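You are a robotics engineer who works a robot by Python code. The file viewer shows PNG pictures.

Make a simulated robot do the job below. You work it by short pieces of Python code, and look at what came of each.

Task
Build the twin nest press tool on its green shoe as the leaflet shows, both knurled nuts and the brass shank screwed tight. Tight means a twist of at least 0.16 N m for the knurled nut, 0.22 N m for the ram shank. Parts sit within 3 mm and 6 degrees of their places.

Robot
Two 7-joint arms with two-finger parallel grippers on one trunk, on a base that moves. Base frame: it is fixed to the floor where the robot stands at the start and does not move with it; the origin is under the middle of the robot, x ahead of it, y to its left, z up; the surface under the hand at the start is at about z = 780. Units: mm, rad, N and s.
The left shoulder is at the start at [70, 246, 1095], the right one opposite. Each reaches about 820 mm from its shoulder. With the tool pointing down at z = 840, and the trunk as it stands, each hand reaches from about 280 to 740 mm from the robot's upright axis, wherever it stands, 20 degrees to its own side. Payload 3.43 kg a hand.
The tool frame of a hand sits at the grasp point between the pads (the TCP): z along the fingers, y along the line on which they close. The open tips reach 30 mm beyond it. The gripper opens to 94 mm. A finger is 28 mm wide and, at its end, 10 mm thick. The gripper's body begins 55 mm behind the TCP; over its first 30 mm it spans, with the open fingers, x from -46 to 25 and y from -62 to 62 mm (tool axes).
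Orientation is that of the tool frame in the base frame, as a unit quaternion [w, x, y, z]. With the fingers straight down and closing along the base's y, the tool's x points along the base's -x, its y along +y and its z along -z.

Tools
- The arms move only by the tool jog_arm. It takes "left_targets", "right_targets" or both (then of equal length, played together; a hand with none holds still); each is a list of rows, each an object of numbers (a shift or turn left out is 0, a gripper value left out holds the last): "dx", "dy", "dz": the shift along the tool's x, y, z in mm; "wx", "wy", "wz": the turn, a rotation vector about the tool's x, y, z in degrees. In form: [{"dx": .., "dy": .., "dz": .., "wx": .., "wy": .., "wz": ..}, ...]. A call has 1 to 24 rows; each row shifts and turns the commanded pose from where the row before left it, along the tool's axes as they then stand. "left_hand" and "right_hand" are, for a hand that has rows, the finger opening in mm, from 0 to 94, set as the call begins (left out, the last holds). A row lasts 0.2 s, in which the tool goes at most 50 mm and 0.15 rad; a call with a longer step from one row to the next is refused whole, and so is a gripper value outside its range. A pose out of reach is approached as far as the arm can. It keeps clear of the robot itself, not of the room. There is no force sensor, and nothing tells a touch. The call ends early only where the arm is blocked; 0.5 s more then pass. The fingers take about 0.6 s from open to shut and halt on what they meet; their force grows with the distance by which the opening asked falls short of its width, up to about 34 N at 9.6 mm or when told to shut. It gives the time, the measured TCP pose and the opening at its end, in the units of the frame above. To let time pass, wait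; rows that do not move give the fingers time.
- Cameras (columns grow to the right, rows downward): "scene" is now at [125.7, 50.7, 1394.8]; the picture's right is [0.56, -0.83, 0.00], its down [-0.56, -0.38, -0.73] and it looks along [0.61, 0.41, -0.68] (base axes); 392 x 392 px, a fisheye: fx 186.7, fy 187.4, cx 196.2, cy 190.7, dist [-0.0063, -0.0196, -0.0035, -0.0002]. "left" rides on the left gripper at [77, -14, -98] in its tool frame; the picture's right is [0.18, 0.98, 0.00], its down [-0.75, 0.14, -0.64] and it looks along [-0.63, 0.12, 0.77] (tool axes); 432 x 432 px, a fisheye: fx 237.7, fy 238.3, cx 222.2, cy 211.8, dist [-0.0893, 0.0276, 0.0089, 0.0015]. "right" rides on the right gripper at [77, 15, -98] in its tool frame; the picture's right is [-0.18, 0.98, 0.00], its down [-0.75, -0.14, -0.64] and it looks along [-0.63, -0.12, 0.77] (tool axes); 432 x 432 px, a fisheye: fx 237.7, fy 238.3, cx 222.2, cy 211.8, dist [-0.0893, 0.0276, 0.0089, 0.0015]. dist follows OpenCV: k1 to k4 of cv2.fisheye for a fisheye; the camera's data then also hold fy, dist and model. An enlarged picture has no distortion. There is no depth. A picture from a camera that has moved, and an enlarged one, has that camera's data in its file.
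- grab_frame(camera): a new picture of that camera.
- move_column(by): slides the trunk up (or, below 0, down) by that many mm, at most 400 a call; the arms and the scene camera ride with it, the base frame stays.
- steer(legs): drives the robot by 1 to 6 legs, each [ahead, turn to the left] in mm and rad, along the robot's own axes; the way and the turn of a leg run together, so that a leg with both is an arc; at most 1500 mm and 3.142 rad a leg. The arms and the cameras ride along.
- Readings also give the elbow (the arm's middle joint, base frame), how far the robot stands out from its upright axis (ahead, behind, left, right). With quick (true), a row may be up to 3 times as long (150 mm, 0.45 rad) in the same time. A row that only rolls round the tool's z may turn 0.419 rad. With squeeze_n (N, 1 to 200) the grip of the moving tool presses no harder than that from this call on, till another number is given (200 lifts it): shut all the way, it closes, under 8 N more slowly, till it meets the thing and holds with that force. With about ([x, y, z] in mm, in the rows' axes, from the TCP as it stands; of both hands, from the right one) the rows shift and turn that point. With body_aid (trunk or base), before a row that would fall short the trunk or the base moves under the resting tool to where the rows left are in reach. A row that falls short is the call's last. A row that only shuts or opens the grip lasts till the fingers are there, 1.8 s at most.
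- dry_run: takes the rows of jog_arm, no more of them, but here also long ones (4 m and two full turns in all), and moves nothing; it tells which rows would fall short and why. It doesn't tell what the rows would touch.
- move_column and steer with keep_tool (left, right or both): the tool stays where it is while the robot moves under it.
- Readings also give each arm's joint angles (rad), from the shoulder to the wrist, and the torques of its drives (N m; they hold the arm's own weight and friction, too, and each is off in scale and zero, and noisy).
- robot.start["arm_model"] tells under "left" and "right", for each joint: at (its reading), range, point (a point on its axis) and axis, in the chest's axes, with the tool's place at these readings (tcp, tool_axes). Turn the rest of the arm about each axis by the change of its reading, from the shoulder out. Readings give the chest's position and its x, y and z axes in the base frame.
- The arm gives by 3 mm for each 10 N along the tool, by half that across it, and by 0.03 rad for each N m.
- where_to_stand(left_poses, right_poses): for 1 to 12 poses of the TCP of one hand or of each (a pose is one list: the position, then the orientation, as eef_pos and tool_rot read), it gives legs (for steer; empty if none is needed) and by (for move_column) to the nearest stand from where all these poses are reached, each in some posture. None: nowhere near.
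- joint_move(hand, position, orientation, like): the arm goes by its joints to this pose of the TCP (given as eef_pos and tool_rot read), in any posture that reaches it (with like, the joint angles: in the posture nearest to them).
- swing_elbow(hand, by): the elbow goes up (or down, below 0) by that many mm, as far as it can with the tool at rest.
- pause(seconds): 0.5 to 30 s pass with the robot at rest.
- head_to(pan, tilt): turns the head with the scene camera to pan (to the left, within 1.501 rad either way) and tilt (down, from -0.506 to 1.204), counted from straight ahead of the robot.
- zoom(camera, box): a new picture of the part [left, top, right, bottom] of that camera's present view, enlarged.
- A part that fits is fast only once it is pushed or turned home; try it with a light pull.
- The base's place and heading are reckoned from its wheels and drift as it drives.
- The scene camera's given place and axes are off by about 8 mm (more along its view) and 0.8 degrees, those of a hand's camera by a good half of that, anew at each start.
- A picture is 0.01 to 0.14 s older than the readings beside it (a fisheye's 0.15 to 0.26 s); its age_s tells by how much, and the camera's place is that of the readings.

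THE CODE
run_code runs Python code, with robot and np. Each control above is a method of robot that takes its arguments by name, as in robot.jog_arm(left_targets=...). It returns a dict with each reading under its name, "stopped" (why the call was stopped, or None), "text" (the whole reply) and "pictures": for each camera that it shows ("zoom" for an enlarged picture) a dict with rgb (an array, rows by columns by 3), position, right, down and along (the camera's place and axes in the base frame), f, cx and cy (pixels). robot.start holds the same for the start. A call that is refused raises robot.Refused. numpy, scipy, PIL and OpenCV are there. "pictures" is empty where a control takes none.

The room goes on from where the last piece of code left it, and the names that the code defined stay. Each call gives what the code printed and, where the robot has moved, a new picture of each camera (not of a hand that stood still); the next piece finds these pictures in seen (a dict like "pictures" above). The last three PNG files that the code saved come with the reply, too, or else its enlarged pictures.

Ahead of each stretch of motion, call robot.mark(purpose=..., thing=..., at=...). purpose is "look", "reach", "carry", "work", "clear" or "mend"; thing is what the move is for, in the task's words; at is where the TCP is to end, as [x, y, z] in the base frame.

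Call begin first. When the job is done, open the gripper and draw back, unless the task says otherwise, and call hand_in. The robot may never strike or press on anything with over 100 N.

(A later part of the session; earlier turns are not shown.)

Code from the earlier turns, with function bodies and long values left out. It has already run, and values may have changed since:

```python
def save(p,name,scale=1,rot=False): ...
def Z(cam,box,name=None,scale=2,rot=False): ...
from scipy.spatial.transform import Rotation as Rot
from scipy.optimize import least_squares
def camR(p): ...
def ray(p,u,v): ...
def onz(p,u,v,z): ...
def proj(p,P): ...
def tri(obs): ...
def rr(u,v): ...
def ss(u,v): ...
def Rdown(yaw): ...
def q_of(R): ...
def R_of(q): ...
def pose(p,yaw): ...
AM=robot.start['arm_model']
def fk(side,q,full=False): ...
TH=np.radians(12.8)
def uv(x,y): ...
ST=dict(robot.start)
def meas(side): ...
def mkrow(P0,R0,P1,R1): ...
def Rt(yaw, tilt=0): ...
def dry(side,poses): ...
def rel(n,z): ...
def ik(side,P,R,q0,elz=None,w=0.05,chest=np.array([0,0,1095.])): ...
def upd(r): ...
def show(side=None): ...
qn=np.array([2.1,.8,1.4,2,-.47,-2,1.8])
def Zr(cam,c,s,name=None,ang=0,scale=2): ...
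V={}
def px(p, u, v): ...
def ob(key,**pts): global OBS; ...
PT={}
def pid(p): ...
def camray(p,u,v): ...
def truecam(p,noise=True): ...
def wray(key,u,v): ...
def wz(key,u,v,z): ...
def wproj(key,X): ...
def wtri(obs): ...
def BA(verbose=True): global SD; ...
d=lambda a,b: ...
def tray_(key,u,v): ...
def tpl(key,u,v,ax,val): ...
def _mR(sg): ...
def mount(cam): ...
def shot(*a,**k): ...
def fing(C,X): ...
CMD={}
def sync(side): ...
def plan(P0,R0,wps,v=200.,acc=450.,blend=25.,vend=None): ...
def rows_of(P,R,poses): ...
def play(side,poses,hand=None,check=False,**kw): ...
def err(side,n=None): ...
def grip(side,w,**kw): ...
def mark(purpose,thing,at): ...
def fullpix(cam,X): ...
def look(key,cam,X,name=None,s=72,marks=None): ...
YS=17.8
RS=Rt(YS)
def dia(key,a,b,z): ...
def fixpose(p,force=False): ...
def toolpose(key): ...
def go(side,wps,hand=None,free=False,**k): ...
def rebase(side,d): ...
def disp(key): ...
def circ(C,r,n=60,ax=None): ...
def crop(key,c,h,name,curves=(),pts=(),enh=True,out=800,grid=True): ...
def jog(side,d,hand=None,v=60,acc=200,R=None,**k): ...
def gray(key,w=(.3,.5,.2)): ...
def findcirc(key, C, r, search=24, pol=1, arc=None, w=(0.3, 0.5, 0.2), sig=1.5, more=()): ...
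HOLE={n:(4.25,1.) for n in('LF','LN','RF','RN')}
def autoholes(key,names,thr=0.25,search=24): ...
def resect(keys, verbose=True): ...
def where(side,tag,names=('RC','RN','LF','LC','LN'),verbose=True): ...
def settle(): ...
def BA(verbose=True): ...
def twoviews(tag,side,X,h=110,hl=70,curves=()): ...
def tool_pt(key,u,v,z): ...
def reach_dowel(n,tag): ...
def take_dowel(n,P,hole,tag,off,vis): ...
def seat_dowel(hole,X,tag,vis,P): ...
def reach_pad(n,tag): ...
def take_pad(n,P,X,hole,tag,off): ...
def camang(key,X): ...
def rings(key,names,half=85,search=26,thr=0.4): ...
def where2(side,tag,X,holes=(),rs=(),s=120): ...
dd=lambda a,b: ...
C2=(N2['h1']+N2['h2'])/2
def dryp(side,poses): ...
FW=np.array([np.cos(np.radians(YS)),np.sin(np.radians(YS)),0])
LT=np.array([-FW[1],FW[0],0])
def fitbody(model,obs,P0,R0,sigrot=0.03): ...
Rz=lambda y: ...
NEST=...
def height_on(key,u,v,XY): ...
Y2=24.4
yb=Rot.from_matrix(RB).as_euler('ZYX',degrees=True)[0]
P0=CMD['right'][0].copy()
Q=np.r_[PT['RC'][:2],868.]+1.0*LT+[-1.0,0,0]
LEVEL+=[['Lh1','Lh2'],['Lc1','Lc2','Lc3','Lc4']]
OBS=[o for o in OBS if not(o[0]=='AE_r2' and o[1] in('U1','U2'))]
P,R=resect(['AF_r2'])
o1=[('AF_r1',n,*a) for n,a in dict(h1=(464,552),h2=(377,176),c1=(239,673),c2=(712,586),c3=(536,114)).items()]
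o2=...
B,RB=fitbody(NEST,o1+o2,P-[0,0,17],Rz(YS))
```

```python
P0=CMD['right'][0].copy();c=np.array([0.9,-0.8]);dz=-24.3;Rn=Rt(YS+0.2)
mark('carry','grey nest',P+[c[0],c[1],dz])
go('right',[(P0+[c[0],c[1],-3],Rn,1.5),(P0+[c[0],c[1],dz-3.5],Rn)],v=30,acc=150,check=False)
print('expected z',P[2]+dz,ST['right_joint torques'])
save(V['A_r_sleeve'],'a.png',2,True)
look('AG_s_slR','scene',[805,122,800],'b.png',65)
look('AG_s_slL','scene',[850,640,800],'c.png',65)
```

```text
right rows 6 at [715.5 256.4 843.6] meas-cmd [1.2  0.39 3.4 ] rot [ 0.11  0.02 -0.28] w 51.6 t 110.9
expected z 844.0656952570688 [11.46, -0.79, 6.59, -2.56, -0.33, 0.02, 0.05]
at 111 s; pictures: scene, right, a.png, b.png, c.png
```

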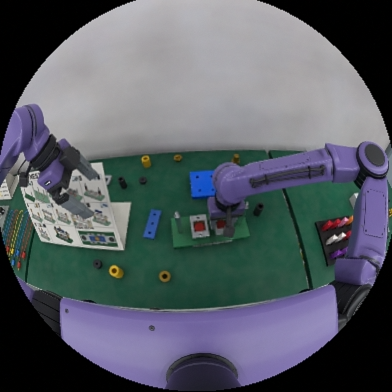

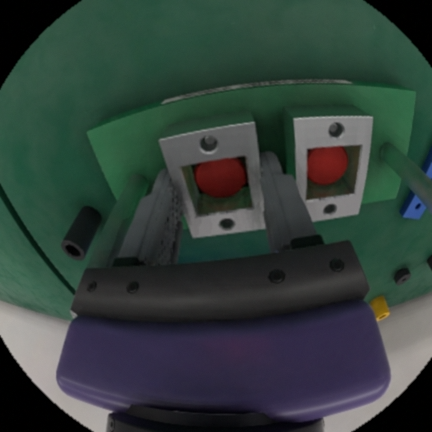

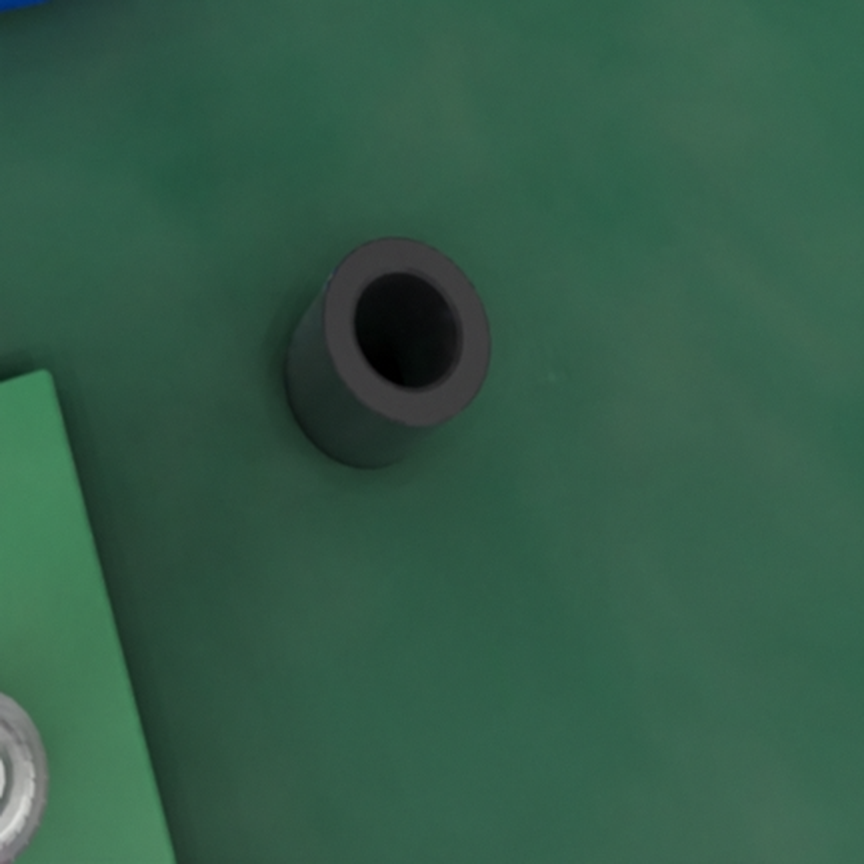

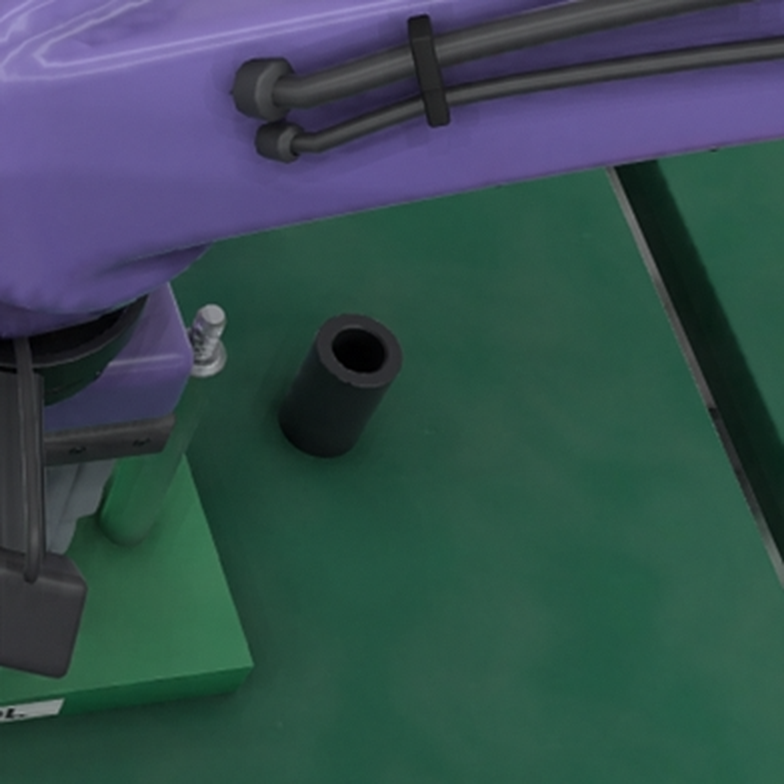

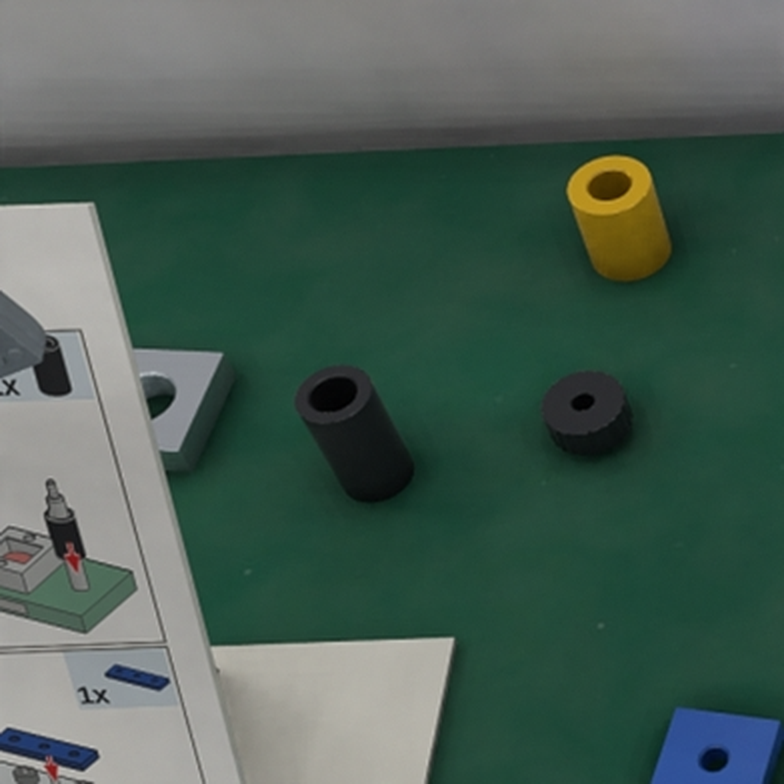

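```python
k='AG_r_slR';shot(k,'right',(82,235),72,'a.png')
shot('AG_r_yel','right',(378,305),72,'b.png')
save(V['AB_r_yel'],'c.png',2,True)
SLR,e=wtri([('A_r_sleeve',407,331),('AG_s_slR',360,350)]);print(SLR,e)
print('OD',dd(wz('A_r_sleeve',324,325,SLR[2]),wz('A_r_sleeve',491,340,SLR[2])),'ID',dd(wz('A_r_sleeve',355,328,SLR[2]),wz('A_r_sleeve',459,334,SLR[2])))
print('foot',wz('AG_s_slR',321,422,778.7),wz('A_r_sleeve',361,381,778.7))
print('slL foot',wz('AG_s_slL',378,472,778.7),'top',wz('AG_s_slL',333,393,SLR[2]))
print('yel foot',wz('AG_s_slL',631,250,778.7),height_on('AG_s_slL',610,183,wz('AG_s_slL',631,250,778.7)))
print('nut foot',wz('AG_s_slL',590,427,778.7),height_on('AG_s_slL',583,400,wz('AG_s_slL',590,427,778.7)))
```

```text
[794.18 128.93 831.32] [0.11 0.11]
OD 27.43622577183887 ID 17.137184824574824
foot [796.54 127.47 778.7 ] [795.24 127.56 778.7 ]
slL foot [829.54 660.34 778.7 ] top [826.58 657.87 831.32]
yel foot [959.94 601.64 778.7 ] (np.float64(817.9967626975869), np.float64(0.236243550135357))
nut foot [864.92 586.16 778.7 ] (np.float64(794.9918528589596), np.float64(1.2564923631163831))
at 111 s; pictures: a.png, b.png, c.png
```

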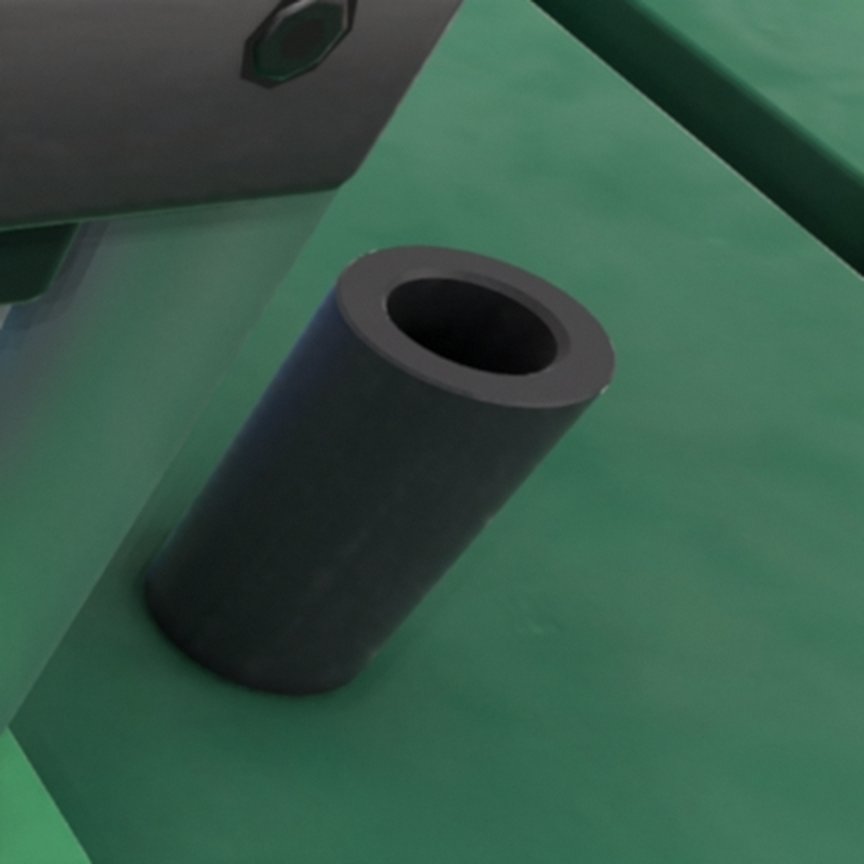

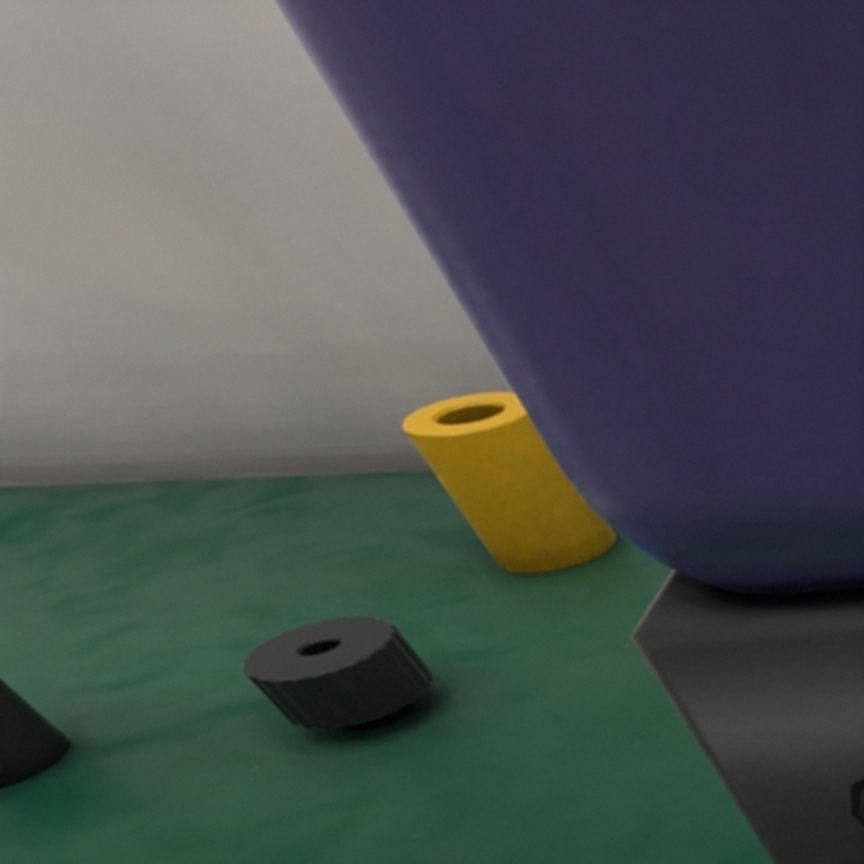

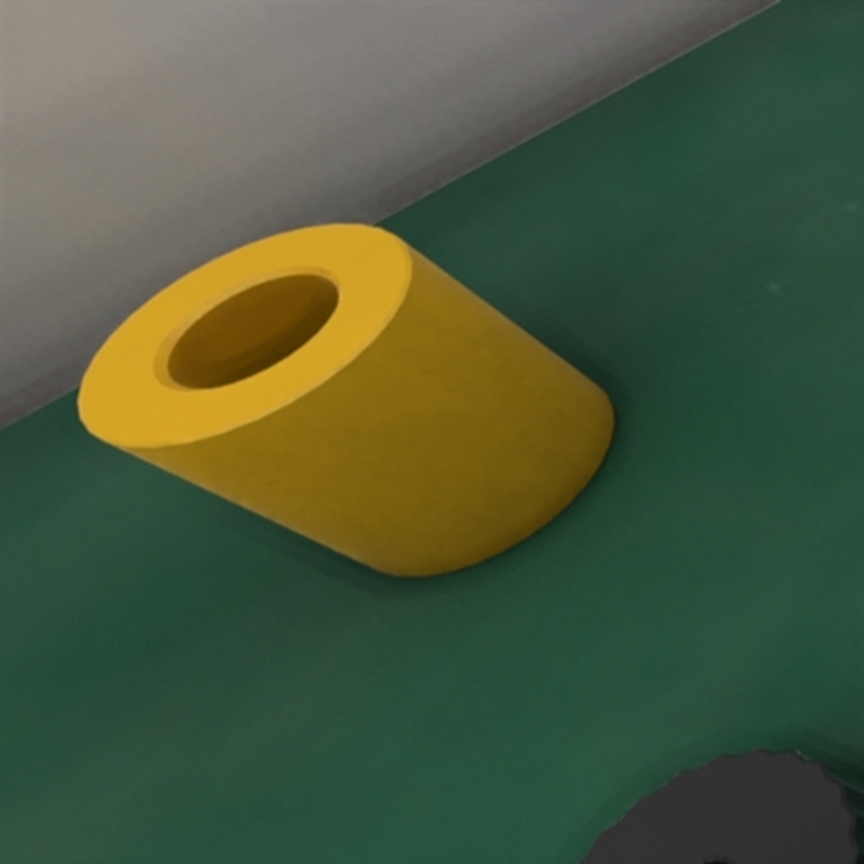

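```python
def xy(u,v): return np.array([u*np.cos(TH)-v*np.sin(TH),u*np.sin(TH)+v*np.cos(TH)])
E0=np.array([717.7,584.7,1059.]);E1=E0+430*np.r_[-np.sin(np.radians(11)),np.cos(np.radians(11)),0]
F0=np.array([588.,563,780]);F1=F0+(E1-E0)
LEAF=np.array([E0+(E1-E0)*a+(F0-E0)*b for a in np.linspace(0,1,44) for b in np.linspace(0,1,16)])
def segd(A,B,Q):
    t=np.clip((Q-A)@(B-A)/((B-A)@(B-A)),0,1);return np.linalg.norm(Q-A-t[:,None]*(B-A),axis=1).min()
def armclear(side,q,base,h):
    Rb=Rz(np.degrees(base[2]));o=np.array([base[0],base[1],h]);P,R,pts=fk(side,q,True)
    W=lambda p:Rb@p+o
    sh,el,wr,tcp=W(pts[1]),W(pts[3]),W(pts[5]),W(P);R=Rb@R
    cam=tcp+R@np.array([90,0,-110.])
    return dict(fore=round(segd(el,wr,LEAF)-52),wrist=round(segd(wr,tcp-R[:,2]*60,LEAF)-62),cam=round(segd(cam,cam+1e-3,LEAF)-35),elbow=np.round(el))
def ikw(side,P,R,base,h,elz,q0=None):
    Rb=Rz(np.degrees(base[2]));Pl=Rb.T@(np.array(P,float)-[base[0],base[1],0])
    return ik(side,Pl,Rb.T@R,qn if q0 is None else q0,elz,chest=np.array([0,0,h]))
SLL=np.array([827.,658.5,852]);PLT=np.array([833.,852.,813]);YF=np.array([960.,601.6,838]);BF=np.array([1003.,464,820])
def stand(u,v,hd): return np.r_[xy(u,v),TH+np.radians(hd)]
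for nm,b in (('A',np.array([317.5,259.5,0.225])),('C',stand(442,176,-11.5))):
    for tn,T,y in (('sleeveL',SLL,60),('yellowF',YF,13),('plate',PLT,95),('plate',PLT,-85),('bushF',BF,0)):
        for h in (1258,1170):
            for dz in (150,60,0):
                q,e,el=ikw('left',T,Rt(y),b,h,h+dz)
                if e<2: print(nm,tn,y,h,q,armclear('left',q,b,h))
```

```text
A sleeveL 60 1258 [ 1.78  0.06 -0.01  1.13  0.2  -0.76  0.96] {'fore': 26, 'wrist': 60, 'cam': 64, 'elbow': array([ 609.,  595., 1290.])}
A sleeveL 60 1258 [ 1.78  0.06 -0.01  1.13  0.2  -0.76  0.96] {'fore': 26, 'wrist': 60, 'cam': 64, 'elbow': array([ 609.,  595., 1289.])}
A sleeveL 60 1258 [ 1.66  0.44  0.61  1.13 -0.71 -0.96  1.48] {'fore': 15, 'wrist': 61, 'cam': 64, 'elbow': array([ 571.,  680., 1258.])}
A sleeveL 60 1170 [ 2.03  0.05 -0.02  1.31  0.22 -0.84  0.99] {'fore': 19, 'wrist': 60, 'cam': 64, 'elbow': array([ 592.,  591., 1273.])}
A sleeveL 60 1170 [ 1.89  0.51  0.59  1.31 -0.68 -1.08  1.56] {'fore': 5, 'wrist': 61, 'cam': 64, 'elbow': array([ 551.,  695., 1230.])}
A sleeveL 60 1170 [ 1.63  0.71  1.1   1.31 -1.02 -1.38  1.77] {'fore': -17, 'wrist': 61, 'cam': 64, 'elbow': array([ 525.,  732., 1170.])}
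A plate 95 1170 [ 1.47  0.36  0.04  0.32  0.38 -1.35  1.45] {'fore': -47, 'wrist': 110, 'cam': 162, 'elbow': array([ 568.,  674., 1113.])}
A plate -85 1170 [ 1.47  0.36  0.04  0.32  0.38 -1.35 -1.69] {'fore': -47, 'wrist': 110, 'cam': 179, 'elbow': array([ 568.,  674., 1112.])}
C sleeveL 60 1258 [ 2.04  0.31 -0.15  1.73  0.08 -0.33  0.77] {'fore': 55, 'wrist': 60, 'cam': 64, 'elbow': array([ 713.,  615., 1355.])}
C sleeveL 60 1258 [ 2.01  0.82  0.25  1.73 -1.1  -0.67  1.74] {'fore': 44, 'wrist': 61, 'cam': 64, 'elbow': array([ 649.,  727., 1318.])}
C sleeveL 60 1258 [ 1.72  1.12  0.74  1.73 -1.34 -1.02  1.89] {'fore': 24, 'wrist': 61, 'cam': 64, 'elbow': array([ 596.,  772., 1258.])}
C sleeveL 60 1170 [ 2.37  0.6  -0.04  1.88 -0.67 -0.62  1.47] {'fore': 41, 'wrist': 61, 'cam': 64, 'elbow': array([ 641.,  685., 1320.])}
C sleeveL 60 1170 [ 2.22  1.13  0.41  1.88 -1.16 -1.13  1.9 ] {'fore': 13, 'wrist': 61, 'cam': 64, 'elbow': array([ 575.,  776., 1230.])}
C sleeveL 60 1170 [ 1.73  1.32  1.03  1.88 -1.26 -1.4   1.99] {'fore': -12, 'wrist': 61, 'cam': 64, 'elbow': array([ 547.,  794., 1170.])}
C yellowF 13 1258 [ 1.76  0.14 -0.03  1.13  0.19 -0.73  0.25] {'fore': 112, 'wrist': 182, 'cam': 152, 'elbow': array([ 742.,  565., 1282.])}
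C yellowF 13 1258 [ 1.75  0.14 -0.03  1.13  0.19 -0.73  0.25] {'fore': 112, 'wrist': 183, 'cam': 152, 'elbow': array([ 742.,  565., 1281.])}
C yellowF 13 1258 [ 1.67  0.48  0.51  1.12 -0.64 -0.88  0.72] {'fore': 97, 'wrist': 183, 'cam': 152, 'elbow': array([ 719.,  643., 1258.])}
C yellowF 13 1170 [ 2.02  0.13 -0.06  1.32  0.21 -0.8   0.27] {'fore': 100, 'wrist': 183, 'cam': 152, 'elbow': array([ 727.,  563., 1267.])}
C yellowF 13 1170 [ 1.91  0.57  0.51  1.32 -0.66 -1.02  0.83] {'fore': 78, 'wrist': 183, 'cam': 152, 'elbow': array([ 699.,  666., 1230.])}
C yellowF 13 1170 [ 1.64  0.79  1.04  1.32 -1.02 -1.32  1.05] {'fore': 37, 'wrist': 183, 'cam': 152, 'elbow': array([ 675.,  709., 1170.])}
C plate 95 1258 [ 1.73  0.7  -0.1   1.09  0.18 -0.69  1.11] {'fore': 50, 'wrist': 111, 'cam': 163, 'elbow': array([ 674.,  711., 1263.])}
C plate 95 1258 [ 1.73  0.7  -0.1   1.09  0.18 -0.69  1.11] {'fore': 50, 'wrist': 111, 'cam': 163, 'elbow': array([ 674.,  711., 1263.])}
C plate 95 1258 [ 1.72  0.85  0.14  1.09 -0.24 -0.73  1.35] {'fore': 41, 'wrist': 111, 'cam': 163, 'elbow': array([ 647.,  737., 1258.])}
C plate 95 1170 [ 2.06  0.64 -0.31  1.32  0.19 -0.75  1.13] {'fore': 43, 'wrist': 111, 'cam': 163, 'elbow': array([ 665.,  703., 1253.])}
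C plate 95 1170 [ 2.13  0.99  0.06  1.31 -0.55 -0.89  1.6 ] {'fore': 19, 'wrist': 111, 'cam': 163, 'elbow': array([ 603.,  762., 1230.])}
C plate 95 1170 [ 1.79  1.31  0.78  1.31 -1.01 -1.21  1.89] {'fore': -19, 'wrist': 111, 'cam': 163, 'elbow': array([ 548.,  794., 1170.])}
C plate -85 1258 [ 1.73  0.7  -0.1   1.09  0.18 -0.69 -2.03] {'fore': 50, 'wrist': 111, 'cam': 180, 'elbow': array([ 674.,  711., 1263.])}
C plate -85 1258 [ 1.73  0.7  -0.1   1.09  0.18 -0.69 -2.03] {'fore': 50, 'wrist': 111, 'cam': 180, 'elbow': array([ 674.,  711., 1263.])}
C plate -85 1258 [ 1.72  0.85  0.14  1.09 -0.24 -0.73 -1.79] {'fore': 41, 'wrist': 112, 'cam': 180, 'elbow': array([ 647.,  737., 1258.])}
C plate -85 1170 [ 2.06  0.64 -0.31  1.32  0.19 -0.75 -2.02] {'fore': 43, 'wrist': 111, 'cam': 180, 'elbow': array([ 665.,  703., 1253.])}
C plate -85 1170 [ 2.13  0.99  0.06  1.31 -0.55 -0.89 -1.54] {'fore': 19, 'wrist': 112, 'cam': 180, 'elbow': array([ 603.,  762., 1230.])}
C plate -85 1170 [ 1.79  1.31  0.78  1.31 -1.01 -1.21 -1.25] {'fore': -19, 'wrist': 112, 'cam': 180, 'elbow': array([ 548.,  794., 1170.])}
C bushF 0 1258 [ 1.56 -0.12 -0.    0.76  0.24 -0.92  0.34] {'fore': 124, 'wrist': 250, 'cam': 224, 'elbow': array([ 744.,  489., 1224.])}
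C bushF 0 1258 [ 1.55 -0.12 -0.    0.76  0.24 -0.93  0.34] {'fore': 124, 'wrist': 251, 'cam': 224, 'elbow': array([ 744.,  489., 1223.])}
C bushF 0 1258 [ 1.55 -0.12 -0.    0.75  0.24 -0.93  0.34] {'fore': 123, 'wrist': 251, 'cam': 225, 'elbow': array([ 744.,  489., 1223.])}
C bushF 0 1170 [ 1.85 -0.11  0.03  1.04  0.25 -0.94  0.35] {'fore': 121, 'wrist': 251, 'cam': 224, 'elbow': array([ 742.,  489., 1220.])}
C bushF 0 1170 [ 1.85 -0.11  0.03  1.04  0.25 -0.94  0.35] {'fore': 121, 'wrist': 252, 'cam': 225, 'elbow': array([ 742.,  489., 1220.])}
C bushF 0 1170 [ 1.64  0.32  0.86  1.03 -0.78 -1.21  0.88] {'fore': 54, 'wrist': 252, 'cam': 225, 'elbow': array([ 737.,  593., 1170.])}
at 111 s; pictures: none, as the robot has not moved
```

```python
def swivel_ik(side,P,R,base,h,sw):
    # sw: elbow angle about the shoulder-wrist line, 0 = up, >0 = outward
    Rb=Rz(np.degrees(base[2]));Pl=Rb.T@(np.array(P,float)-[base[0],base[1],h]);Rl=Rb.T@R
    sg=1 if side=='left' else -1;S=np.array([69.9,246.2*sg,0]);Wr=Pl-Rl[:,2]*190;d=np.linalg.norm(Wr-S)
    if d>624 or d<200: return None
    a=(Wr-S)/d;t=(291**2-336**2+d*d)/(2*d);r=np.sqrt(291**2-t*t);up=np.array([0,0,1.])-a*a[2];up/=np.linalg.norm(up);out=np.cross(up,a)*sg
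    E=S+a*t+r*(np.cos(np.radians(sw))*up+np.sin(np.radians(sw))*out);rg=np.array(AM[side]['range'])
    def f(q):
        p,r_,pts=fk(side,q,True);return list(p-Pl)+list(200*Rot.from_matrix(Rl.T@r_).as_rotvec())+list(0.2*(pts[3]-E))
    s=least_squares(f,np.array([2.1,.6,.8,1.6,-.7,-1.3,1.2]),bounds=(rg[:,0],rg[:,1]))
    return s.x if np.linalg.norm(s.fun[:6])<2 else None
for c in [(442,176,-11.5),(450,200,-20),(450,240,-15),(455,260,-22),(450,300,-20)]:
    b=stand(*c);out=[]
    for tn,T,y in (('sleeveL',SLL,60),('plate',PLT,95),('yellowF',YF,13),('bushF',BF,0)):
        qs=[swivel_ik('left',T,Rt(y),b,1255,sw) for sw in (0,20,40)]
        out.append((tn,[None if q is None else armclear('left',q,b,1255)['fore'] for q in qs]))
    Rb=Rz(np.degrees(b[2]));rel_=lambda X:np.round((Rb.T@(np.r_[X[:2],0]-np.r_[b[:2],0]))[:2])
    print(c,out,'PL',rel_(PT['PL']),'PR',rel_(PT['PR']),'shank',rel_([1050,216]),'punch',rel_(PT['U2']),'leg',rel_([573,-8]))
```

```text
(442, 176, -11.5) [('sleeveL', [55, 51, 42]), ('plate', [50, 38, 21]), ('yellowF', [111, 106, 93]), ('bushF', [124, 109, 89])] PL [284. 108.] PR [340. -80.] shank [657. -68.] punch [556. -67.] leg [ 175. -282.]
(450, 200, -20) [('sleeveL', [61, 57, 49]), ('plate', [67, 53, 34]), ('yellowF', [134, 129, 116]), ('bushF', [157, 141, 120])] PL [266. 123.] PR [349. -54.] shank [660.   4.] punch [560.  -9.] leg [ 215. -278.]
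(450, 240, -15) [('sleeveL', [59, 57, 50]), ('plate', [67, 55, 36]), ('yellowF', [120, 118, 108]), ('bushF', [113, 102, 86])] PL [286.  61.] PR [ 353. -123.] shank [668. -92.] punch [568. -97.] leg [ 200. -334.]
(455, 260, -22) [('sleeveL', [63, 61, 56]), ('plate', [77, 64, 44]), ('yellowF', [136, 135, 125]), ('bushF', [142, 131, 115])] PL [279.  75.] PR [ 368. -100.] shank [677. -30.] punch [578. -47.] leg [ 242. -328.]
(450, 300, -20) [('sleeveL', [61, 61, 57]), ('plate', [77, 66, 48]), ('yellowF', [126, 127, 119]), ('bushF', [99, 92, 81])] PL [300.  29.] PR [ 383. -148.] shank [694. -90.] punch [ 595. -103.] leg [ 249. -372.]
at 111 s; pictures: none, as the robot has not moved
```

```python
SLR,e=wtri([('A_r_sleeve',407,331),('AG_s_slR',360,350),('AG_r_slR',474,326)]);print(SLR,e)
mark('clear','grey nest',[715,256,900])
grip('right',60)
P0=CMD['right'][0].copy()
P=np.r_[SLR[:2],872.]
mark('reach','black sleeve',np.r_[P[:2],852])
go('right',[(np.r_[P0[:2],905],RS,22),([805,280,905],RS,35),(np.r_[P[:2],905],RS,22),(P,RS)],hand=50,v=170)
settle()
look('AH_r','right',SLR-[0,0,12],'a.png',100)
look('AH_l','left',PT['RC']+[0,0,25],'b.png',80)
look('AH_r2','right',PT['sFR'],'c.png',120)
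```

```text
[795.42 128.29 827.95] [0.64 0.83 0.5 ]
right rows None at [717.4 255.7 839.6] meas-cmd [ 3.1  -0.31 -0.6 ] rot [-0.02  0.11 -0.17] w 59.8 t 111.8
right rows 11 at [796.4 129.5 870.9] meas-cmd [ 0.98  1.21 -1.1 ] rot [ 0.24 -0.08 -0.08] w 52.0 t 114.7
at 115 s; pictures: scene, right, a.png, b.png, c.png
```

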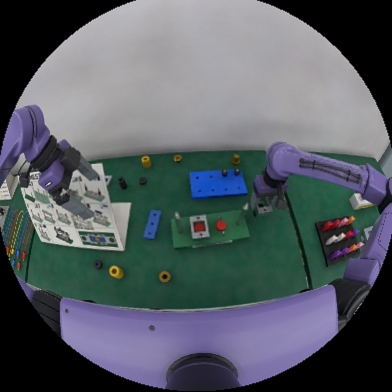

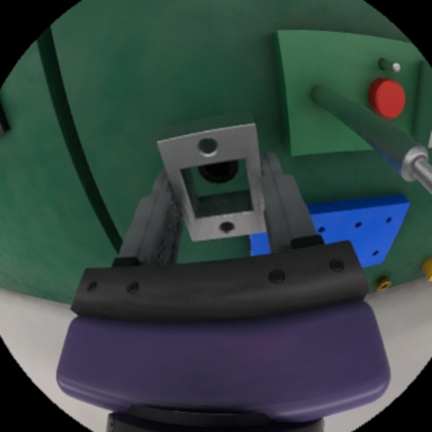

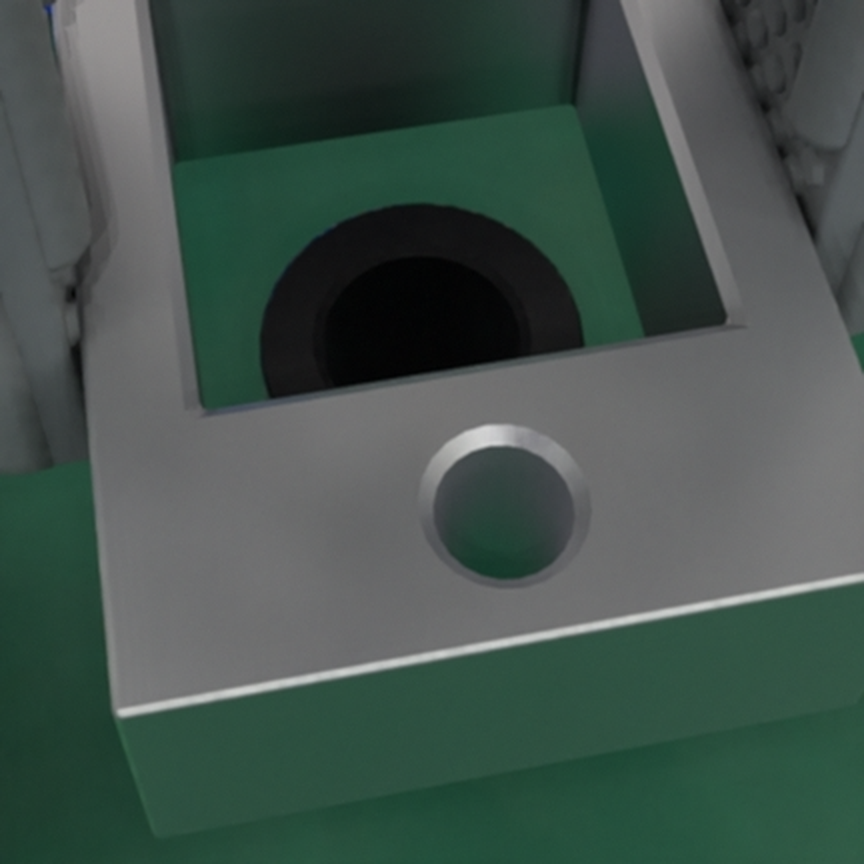

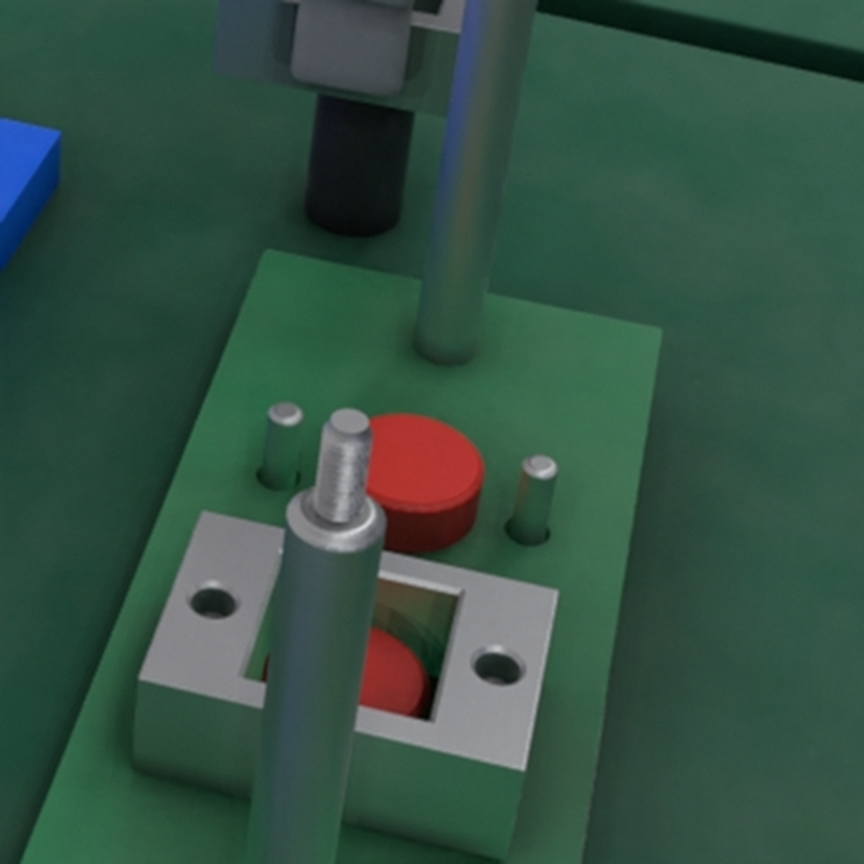

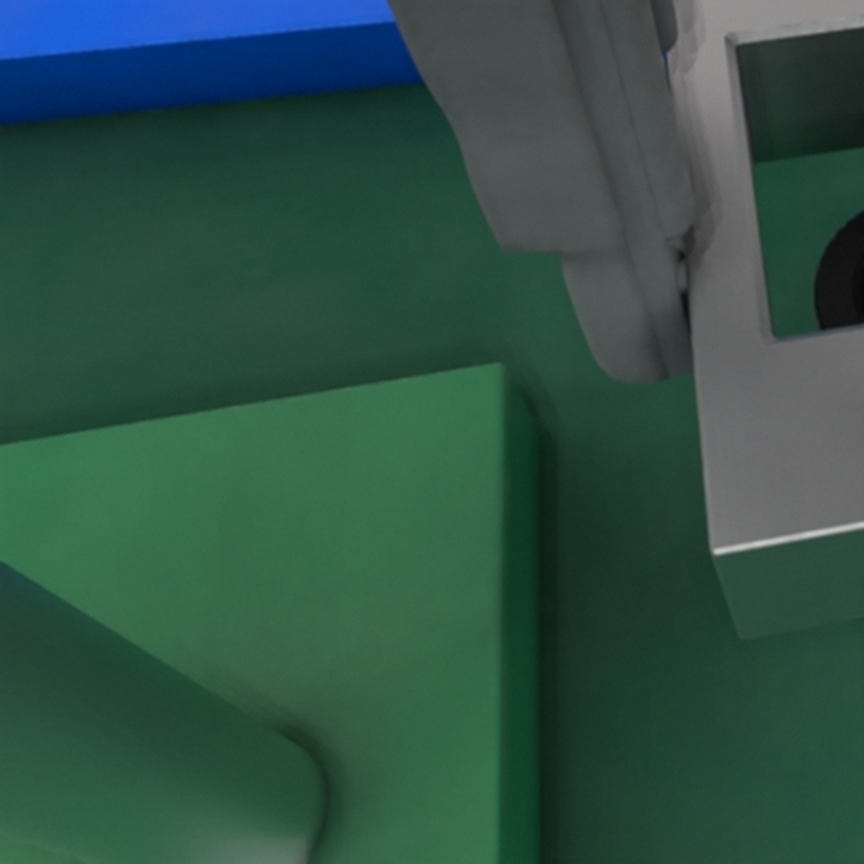

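```python
Q=np.r_[PT['RC'][:2],868.]+[-1.0,0,0]
mark('mend','grey nest',np.r_[Q[:2],843])
grip('right',0)
P0=CMD['right'][0].copy()
go('right',[(np.r_[P0[:2],900]+[4,0,0],None,20),(np.r_[(Q+110*FW)[:2],902],RS,35),(np.r_[Q[:2],898],RS,22),(Q,RS)],v=170)
settle()
look('AI_r1','right',PT['RC']+[0,0,35],'a.png',160)
look('AI_l','left',PT['RC']+[0,0,25],'b.png',72)
look('AI_r2','right',PT['LC']+[0,0,25],'c.png',130)
```

```text
right rows None at [796.7 129.5 871. ] meas-cmd [ 1.28  1.21 -1.  ] rot [ 0.23  0.04 -0.19] w 51.8 t 115.8
right rows 11 at [714.1 254.7 866.2] meas-cmd [ 0.45 -1.15 -1.8 ] rot [ 0.23  0.04 -0.19] w 51.8 t 118.5
at 119 s; pictures: scene, right, a.png, b.png, c.png
```

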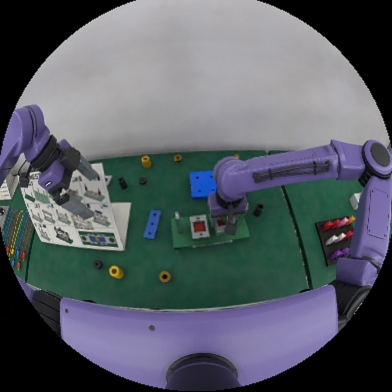

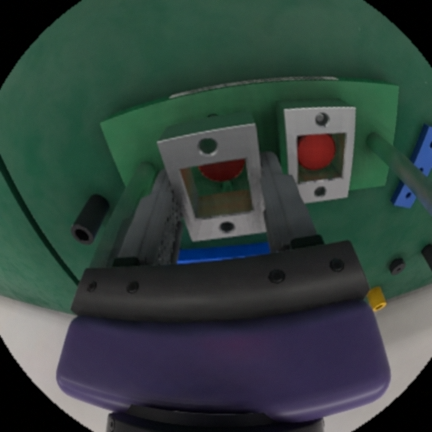

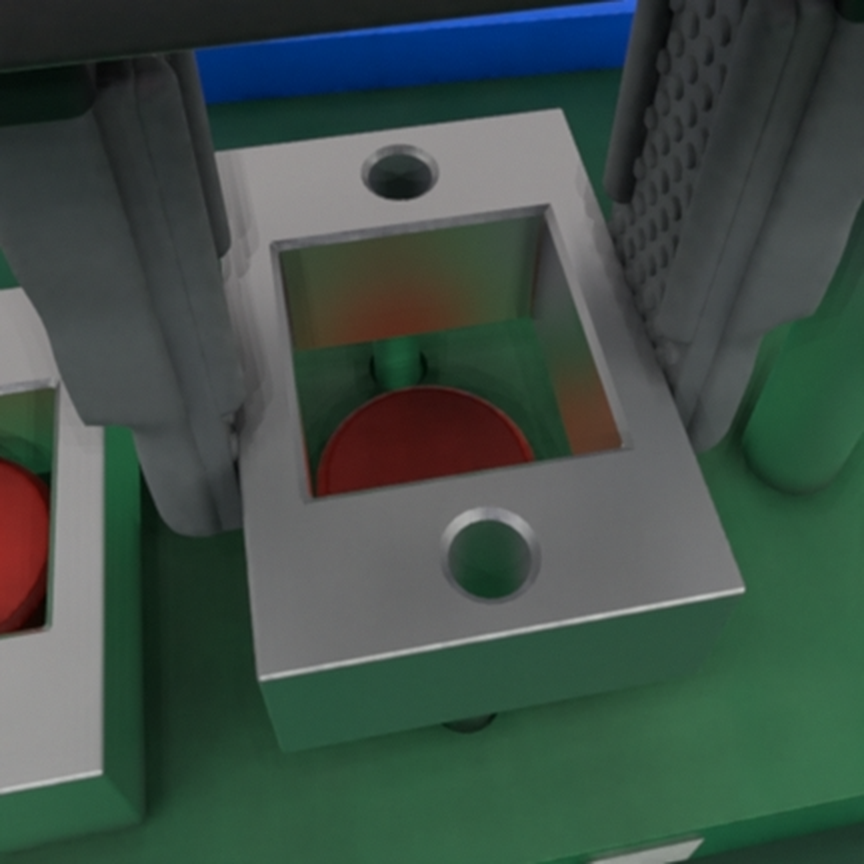

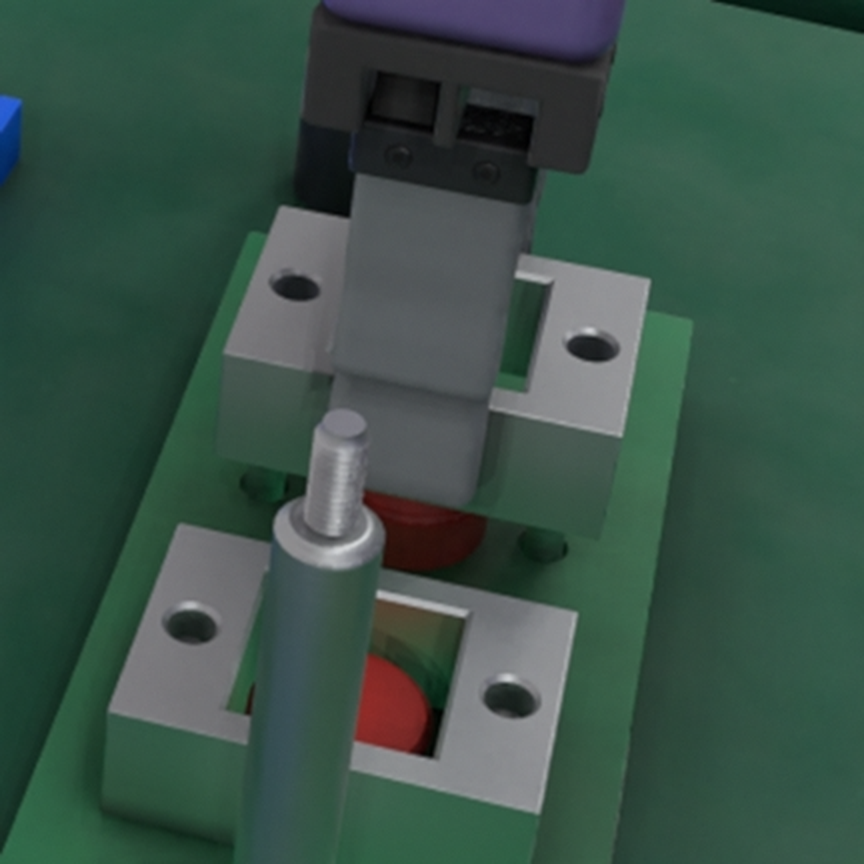

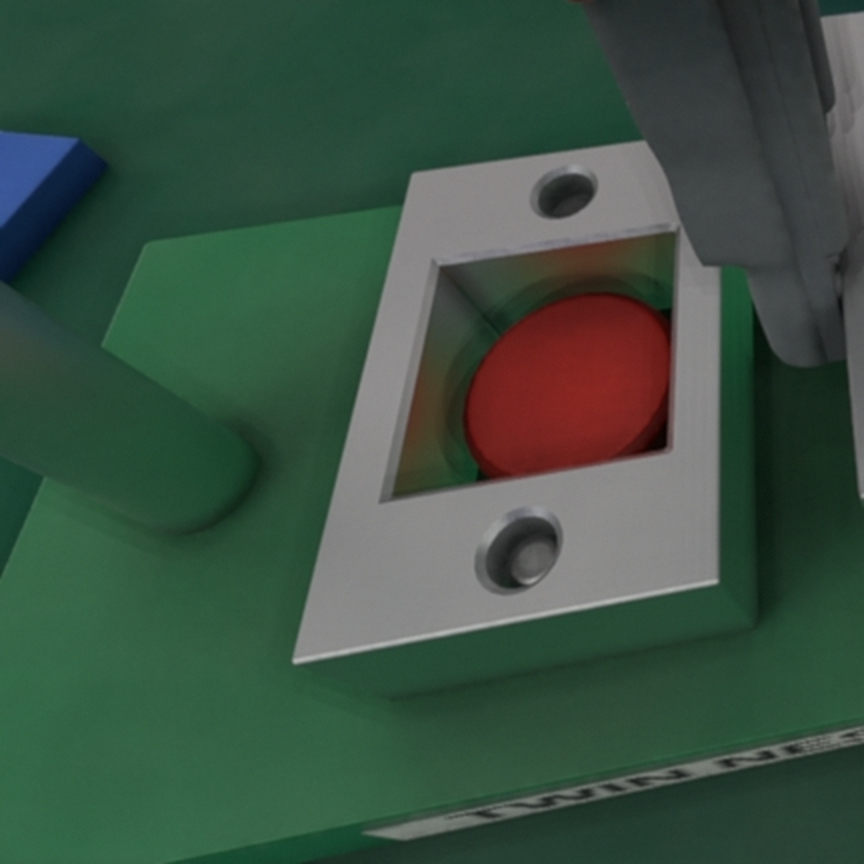

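```python
ob('AI_l',PL=(343,423),PLs=(329,531),sNR=(693,319),Lh2=(191,622),Lh1=(511,695),Lc3=(180,523),Lc4=(109,711),Lc1=(540,811),Lc2=(578,611));resect(['AI_l'],False)
ob('AI_r2',Lh1=(519,550),Lh2=(564,192),Lc1=(293,662),Lc2=(719,582),Lc4=(412,173),sFL=(145,243))
rings('AI_r1',['RN'],half=55,search=10);P,R=resect(['AI_r2'])
o1=[('AI_r1',n,*a) for n,a in dict(h1=(491,554),h2=(400,171),c1=(259,679),c2=(745,589),c3=(562,109)).items()]
o2=[('AI_l',n,*a) for n,a in dict(h2=(295,284),h1=(591,344),c3=(281,205),c4=(224,353),c1=(622,435),c2=(650,280)).items()]
B,RB=fitbody(NEST,o1+o2,P-[0,0,15],Rz(YS))
cs_=[PT[h]-(B+RB@(np.array(NEST[n])-[0,0,26])) for n,h in (('h1','RN'),('h2','RF'))];print(cs_)
print('in tool',R.T@(B-P))
```

```text
AI_r1 RN ring [2.   3.25] 0.45
resect right [714.2  254.82 866.55] n 7 chi2 5.2 true-cmd [ 0.56 -1.03 -1.45]
body [713.54 254.4  852.41] yaw,pitch,roll [17.65 -0.1   0.05] chi2 8.8 n 11
[array([  1.06,   1.44, -25.7 ]), array([  1.17,   1.49, -25.82])]
in tool [ 0.78 -0.25 14.14]
at 119 s; pictures: none, as the robot has not moved
```

```python
def seat(side,c,dz,over=3.5,first=3,R=None,v=30,back=None):
    P0,R0_=CMD[side];R_=R0_ if R is None else R;back=over-0.7 if back is None else back
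    poses=plan(P0,R0_,[(P0+[c[0],c[1],-first],R_,1.5),(P0+[c[0],c[1],dz-over],R_)],v,150)
    if back>0: poses+=[poses[-1],(poses[-1][0]+[0,0,back],R_)]
    play(side,poses);err(side,len(poses))
c=np.mean(cs_,0)
mark('mend','grey nest',P+c)
seat('right',c,c[2],R=Rt(YS+0.1));print('expected z',P[2]+c[2])
assert abs(ST['right_eef_pos'][2]-(P[2]+c[2]))<2.2
mark('clear','grey nest',[715,256,900])
grip('right',60)
P0=CMD['right'][0].copy()
P=np.r_[SLR[:2],870.]-[1,1,-1]
mark('reach','black sleeve',np.r_[P[:2],850])
go('right',[(np.r_[P0[:2],905],RS,22),([805,280,905],RS,35),(np.r_[P[:2],905],RS,22),(P,RS)],v=170)
settle()
look('AJ_r','right',SLR-[0,0,12],'a.png',100)
look('AJ_l','left',PT['RC']+[0,0,25],'b.png',80)
look('AJ_r2','right',[PT['sFR'],PT['RC']+[0,0,26]],'c.png',130)
```

```text
right rows 8 at [716.3 257.  841.2] meas-cmd [ 1.54 -0.32 -0.34] rot [ 0.    0.   -0.18] w 51.8 t 120.9
expected z 840.7874888308525
right rows None at [715.5 258.4 840.6] meas-cmd [ 0.74  1.08 -0.94] rot [ 0.11  0.02 -0.18] w 59.6 t 121.6
right rows 11 at [795.7 124.8 870.4] meas-cmd [ 1.28 -2.49 -0.6 ] rot [ 0.11  0.02 -0.08] w 59.6 t 124.4
at 125 s; pictures: scene, right, a.png, b.png, c.png
```

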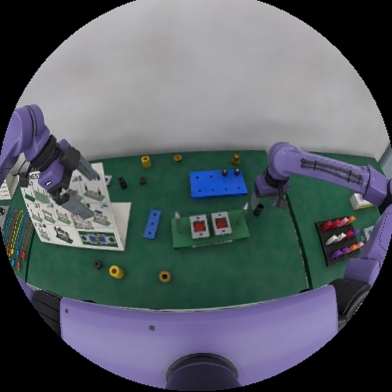

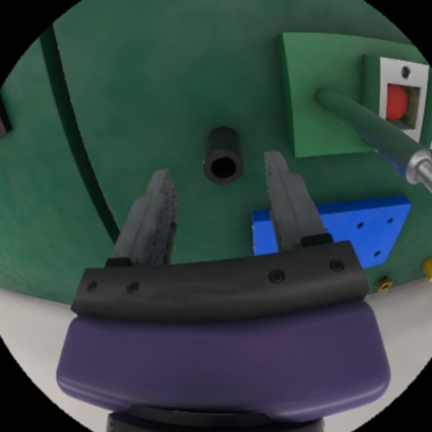

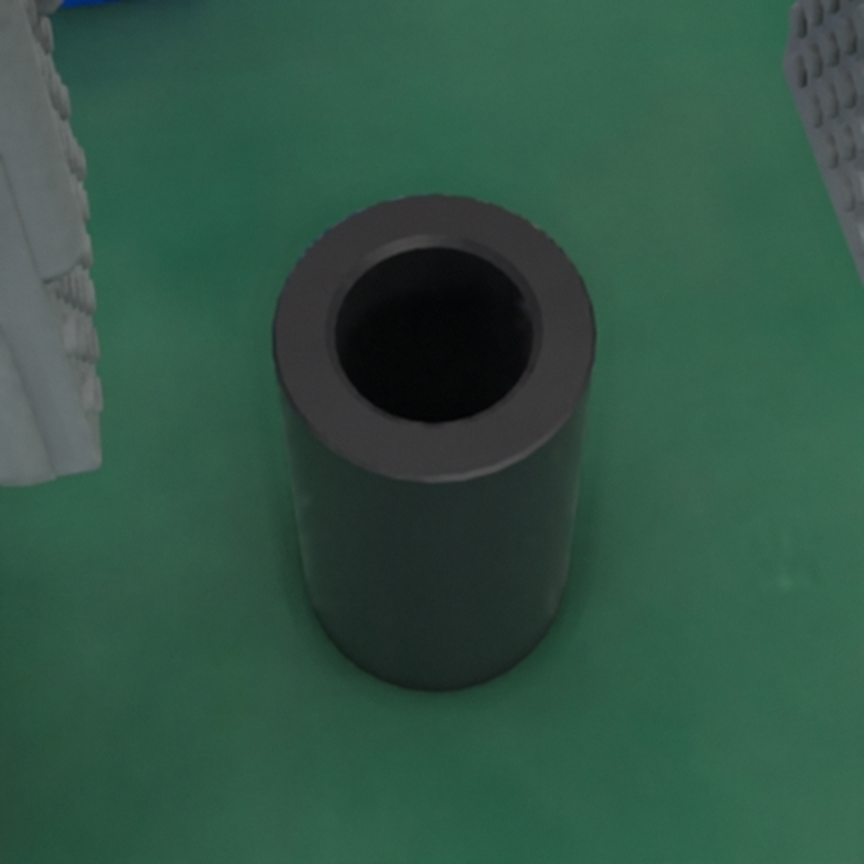

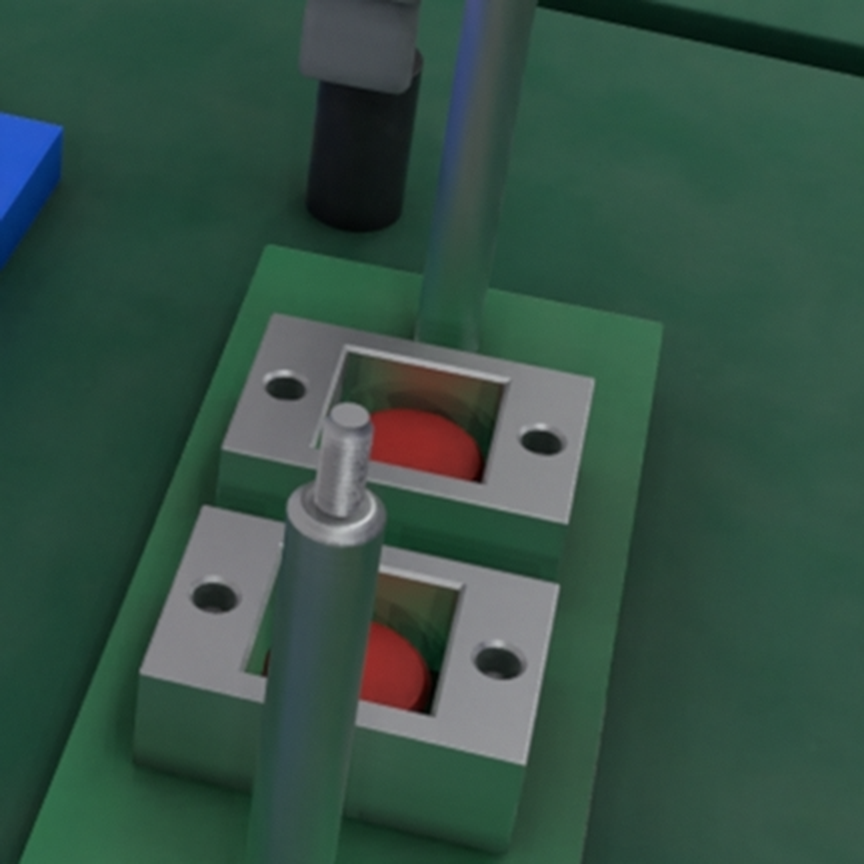

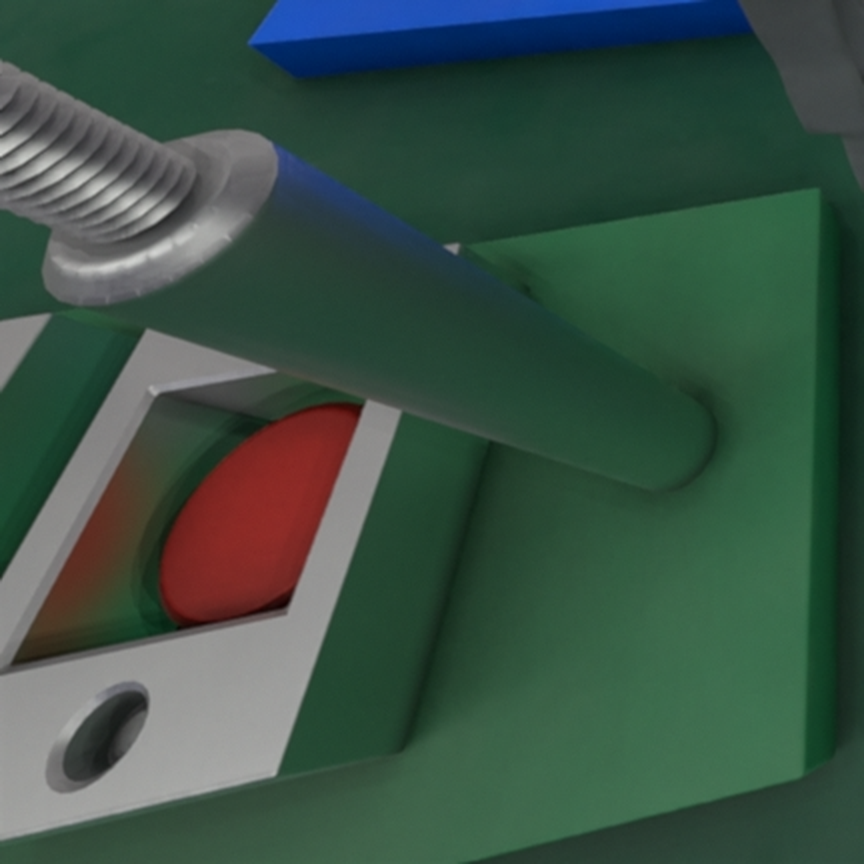

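```python
ob('AJ_r2',sFR=(821,188),sNR=(803,776),tNL=(248,44),Rh1=(98,736),Rc2=(275,776),Rc3=(459,243))
ob('AJ_l',PL=(349,415),PLs=(336,513),sNR=(663,323),sFR=(268,244),Lh2=(215,594),Lh1=(499,659),Lc3=(205,506),Lc4=(140,674),Lc1=(527,764),Lc2=(560,583),Rh2=(285,385),Rh1=(541,439),Rc3=(273,313),Rc4=(222,450),Rc1=(569,523),Rc2=(595,378))
LEVEL+=[['Rh1','Rh2'],['Rc1','Rc2','Rc3','Rc4']]
ob('AJ_r',slR=(434,337));ob('A_r_sleeve',slR=(407,331));ob('AG_s_slR',slR=(360,350),PR=(211,314),sNR=(253,663))
PT['slR']=SLR.copy()
for n in('Rh1','Rh2'): PT[n]=PT['RN' if n=='Rh1' else 'RF']+[0,0,26]
for n in('Rc1','Rc2','Rc3','Rc4'): PT[n]=PT['RC']+[0,0,26]+Rz(YS)@NEST[n[1:]]
BA()
print(PT['Rh1']-PT['RN'],PT['Rh2']-PT['RF'],PT['slR'],SD['slR'])
P,R=toolpose('AJ_r');X=PT['slR'];print(P,R.T@(X-P))
crop('AJ_r',(432,432),330,'a.png',[circ(X,13.6),circ(X-[0,0,1],8.4),circ(X-[0,0,49.5],14)])
```

```text
left [ 2.07 -0.3  -7.03] [ 0.17  0.24 -0.27] sd [0.28 0.36 0.83] [0.06 0.07 0.08]
right [ 2.04 -0.88 -2.12] [ 0.16 -0.05 -0.24] sd [0.24 0.36 0.78] [0.08 0.06 0.06]
scene [-4.18  3.02 16.23] [-0.12 -0.34  0.19] sd [1.68 1.55 1.56] [0.16 0.16 0.14]
rms mm 0.21 worst [('AF_l', 'sFR', 0.81), ('A_s_shoe', 'PRs', 0.69), ('A_s_tray', 'T3', 0.68), ('s1_tray', 'D3', 0.63), ('A_l_shoe', 'sFL', 0.61)] chi2 158 n 616
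[ 0.35  1.14 26.25] [ 0.55  1.29 26.26] [794.61 128.24 828.19] [0.65 0.33 1.11]
[795.71 125.45 871.46] [ 0.2   2.84 43.28]
at 125 s; pictures: a.png
```

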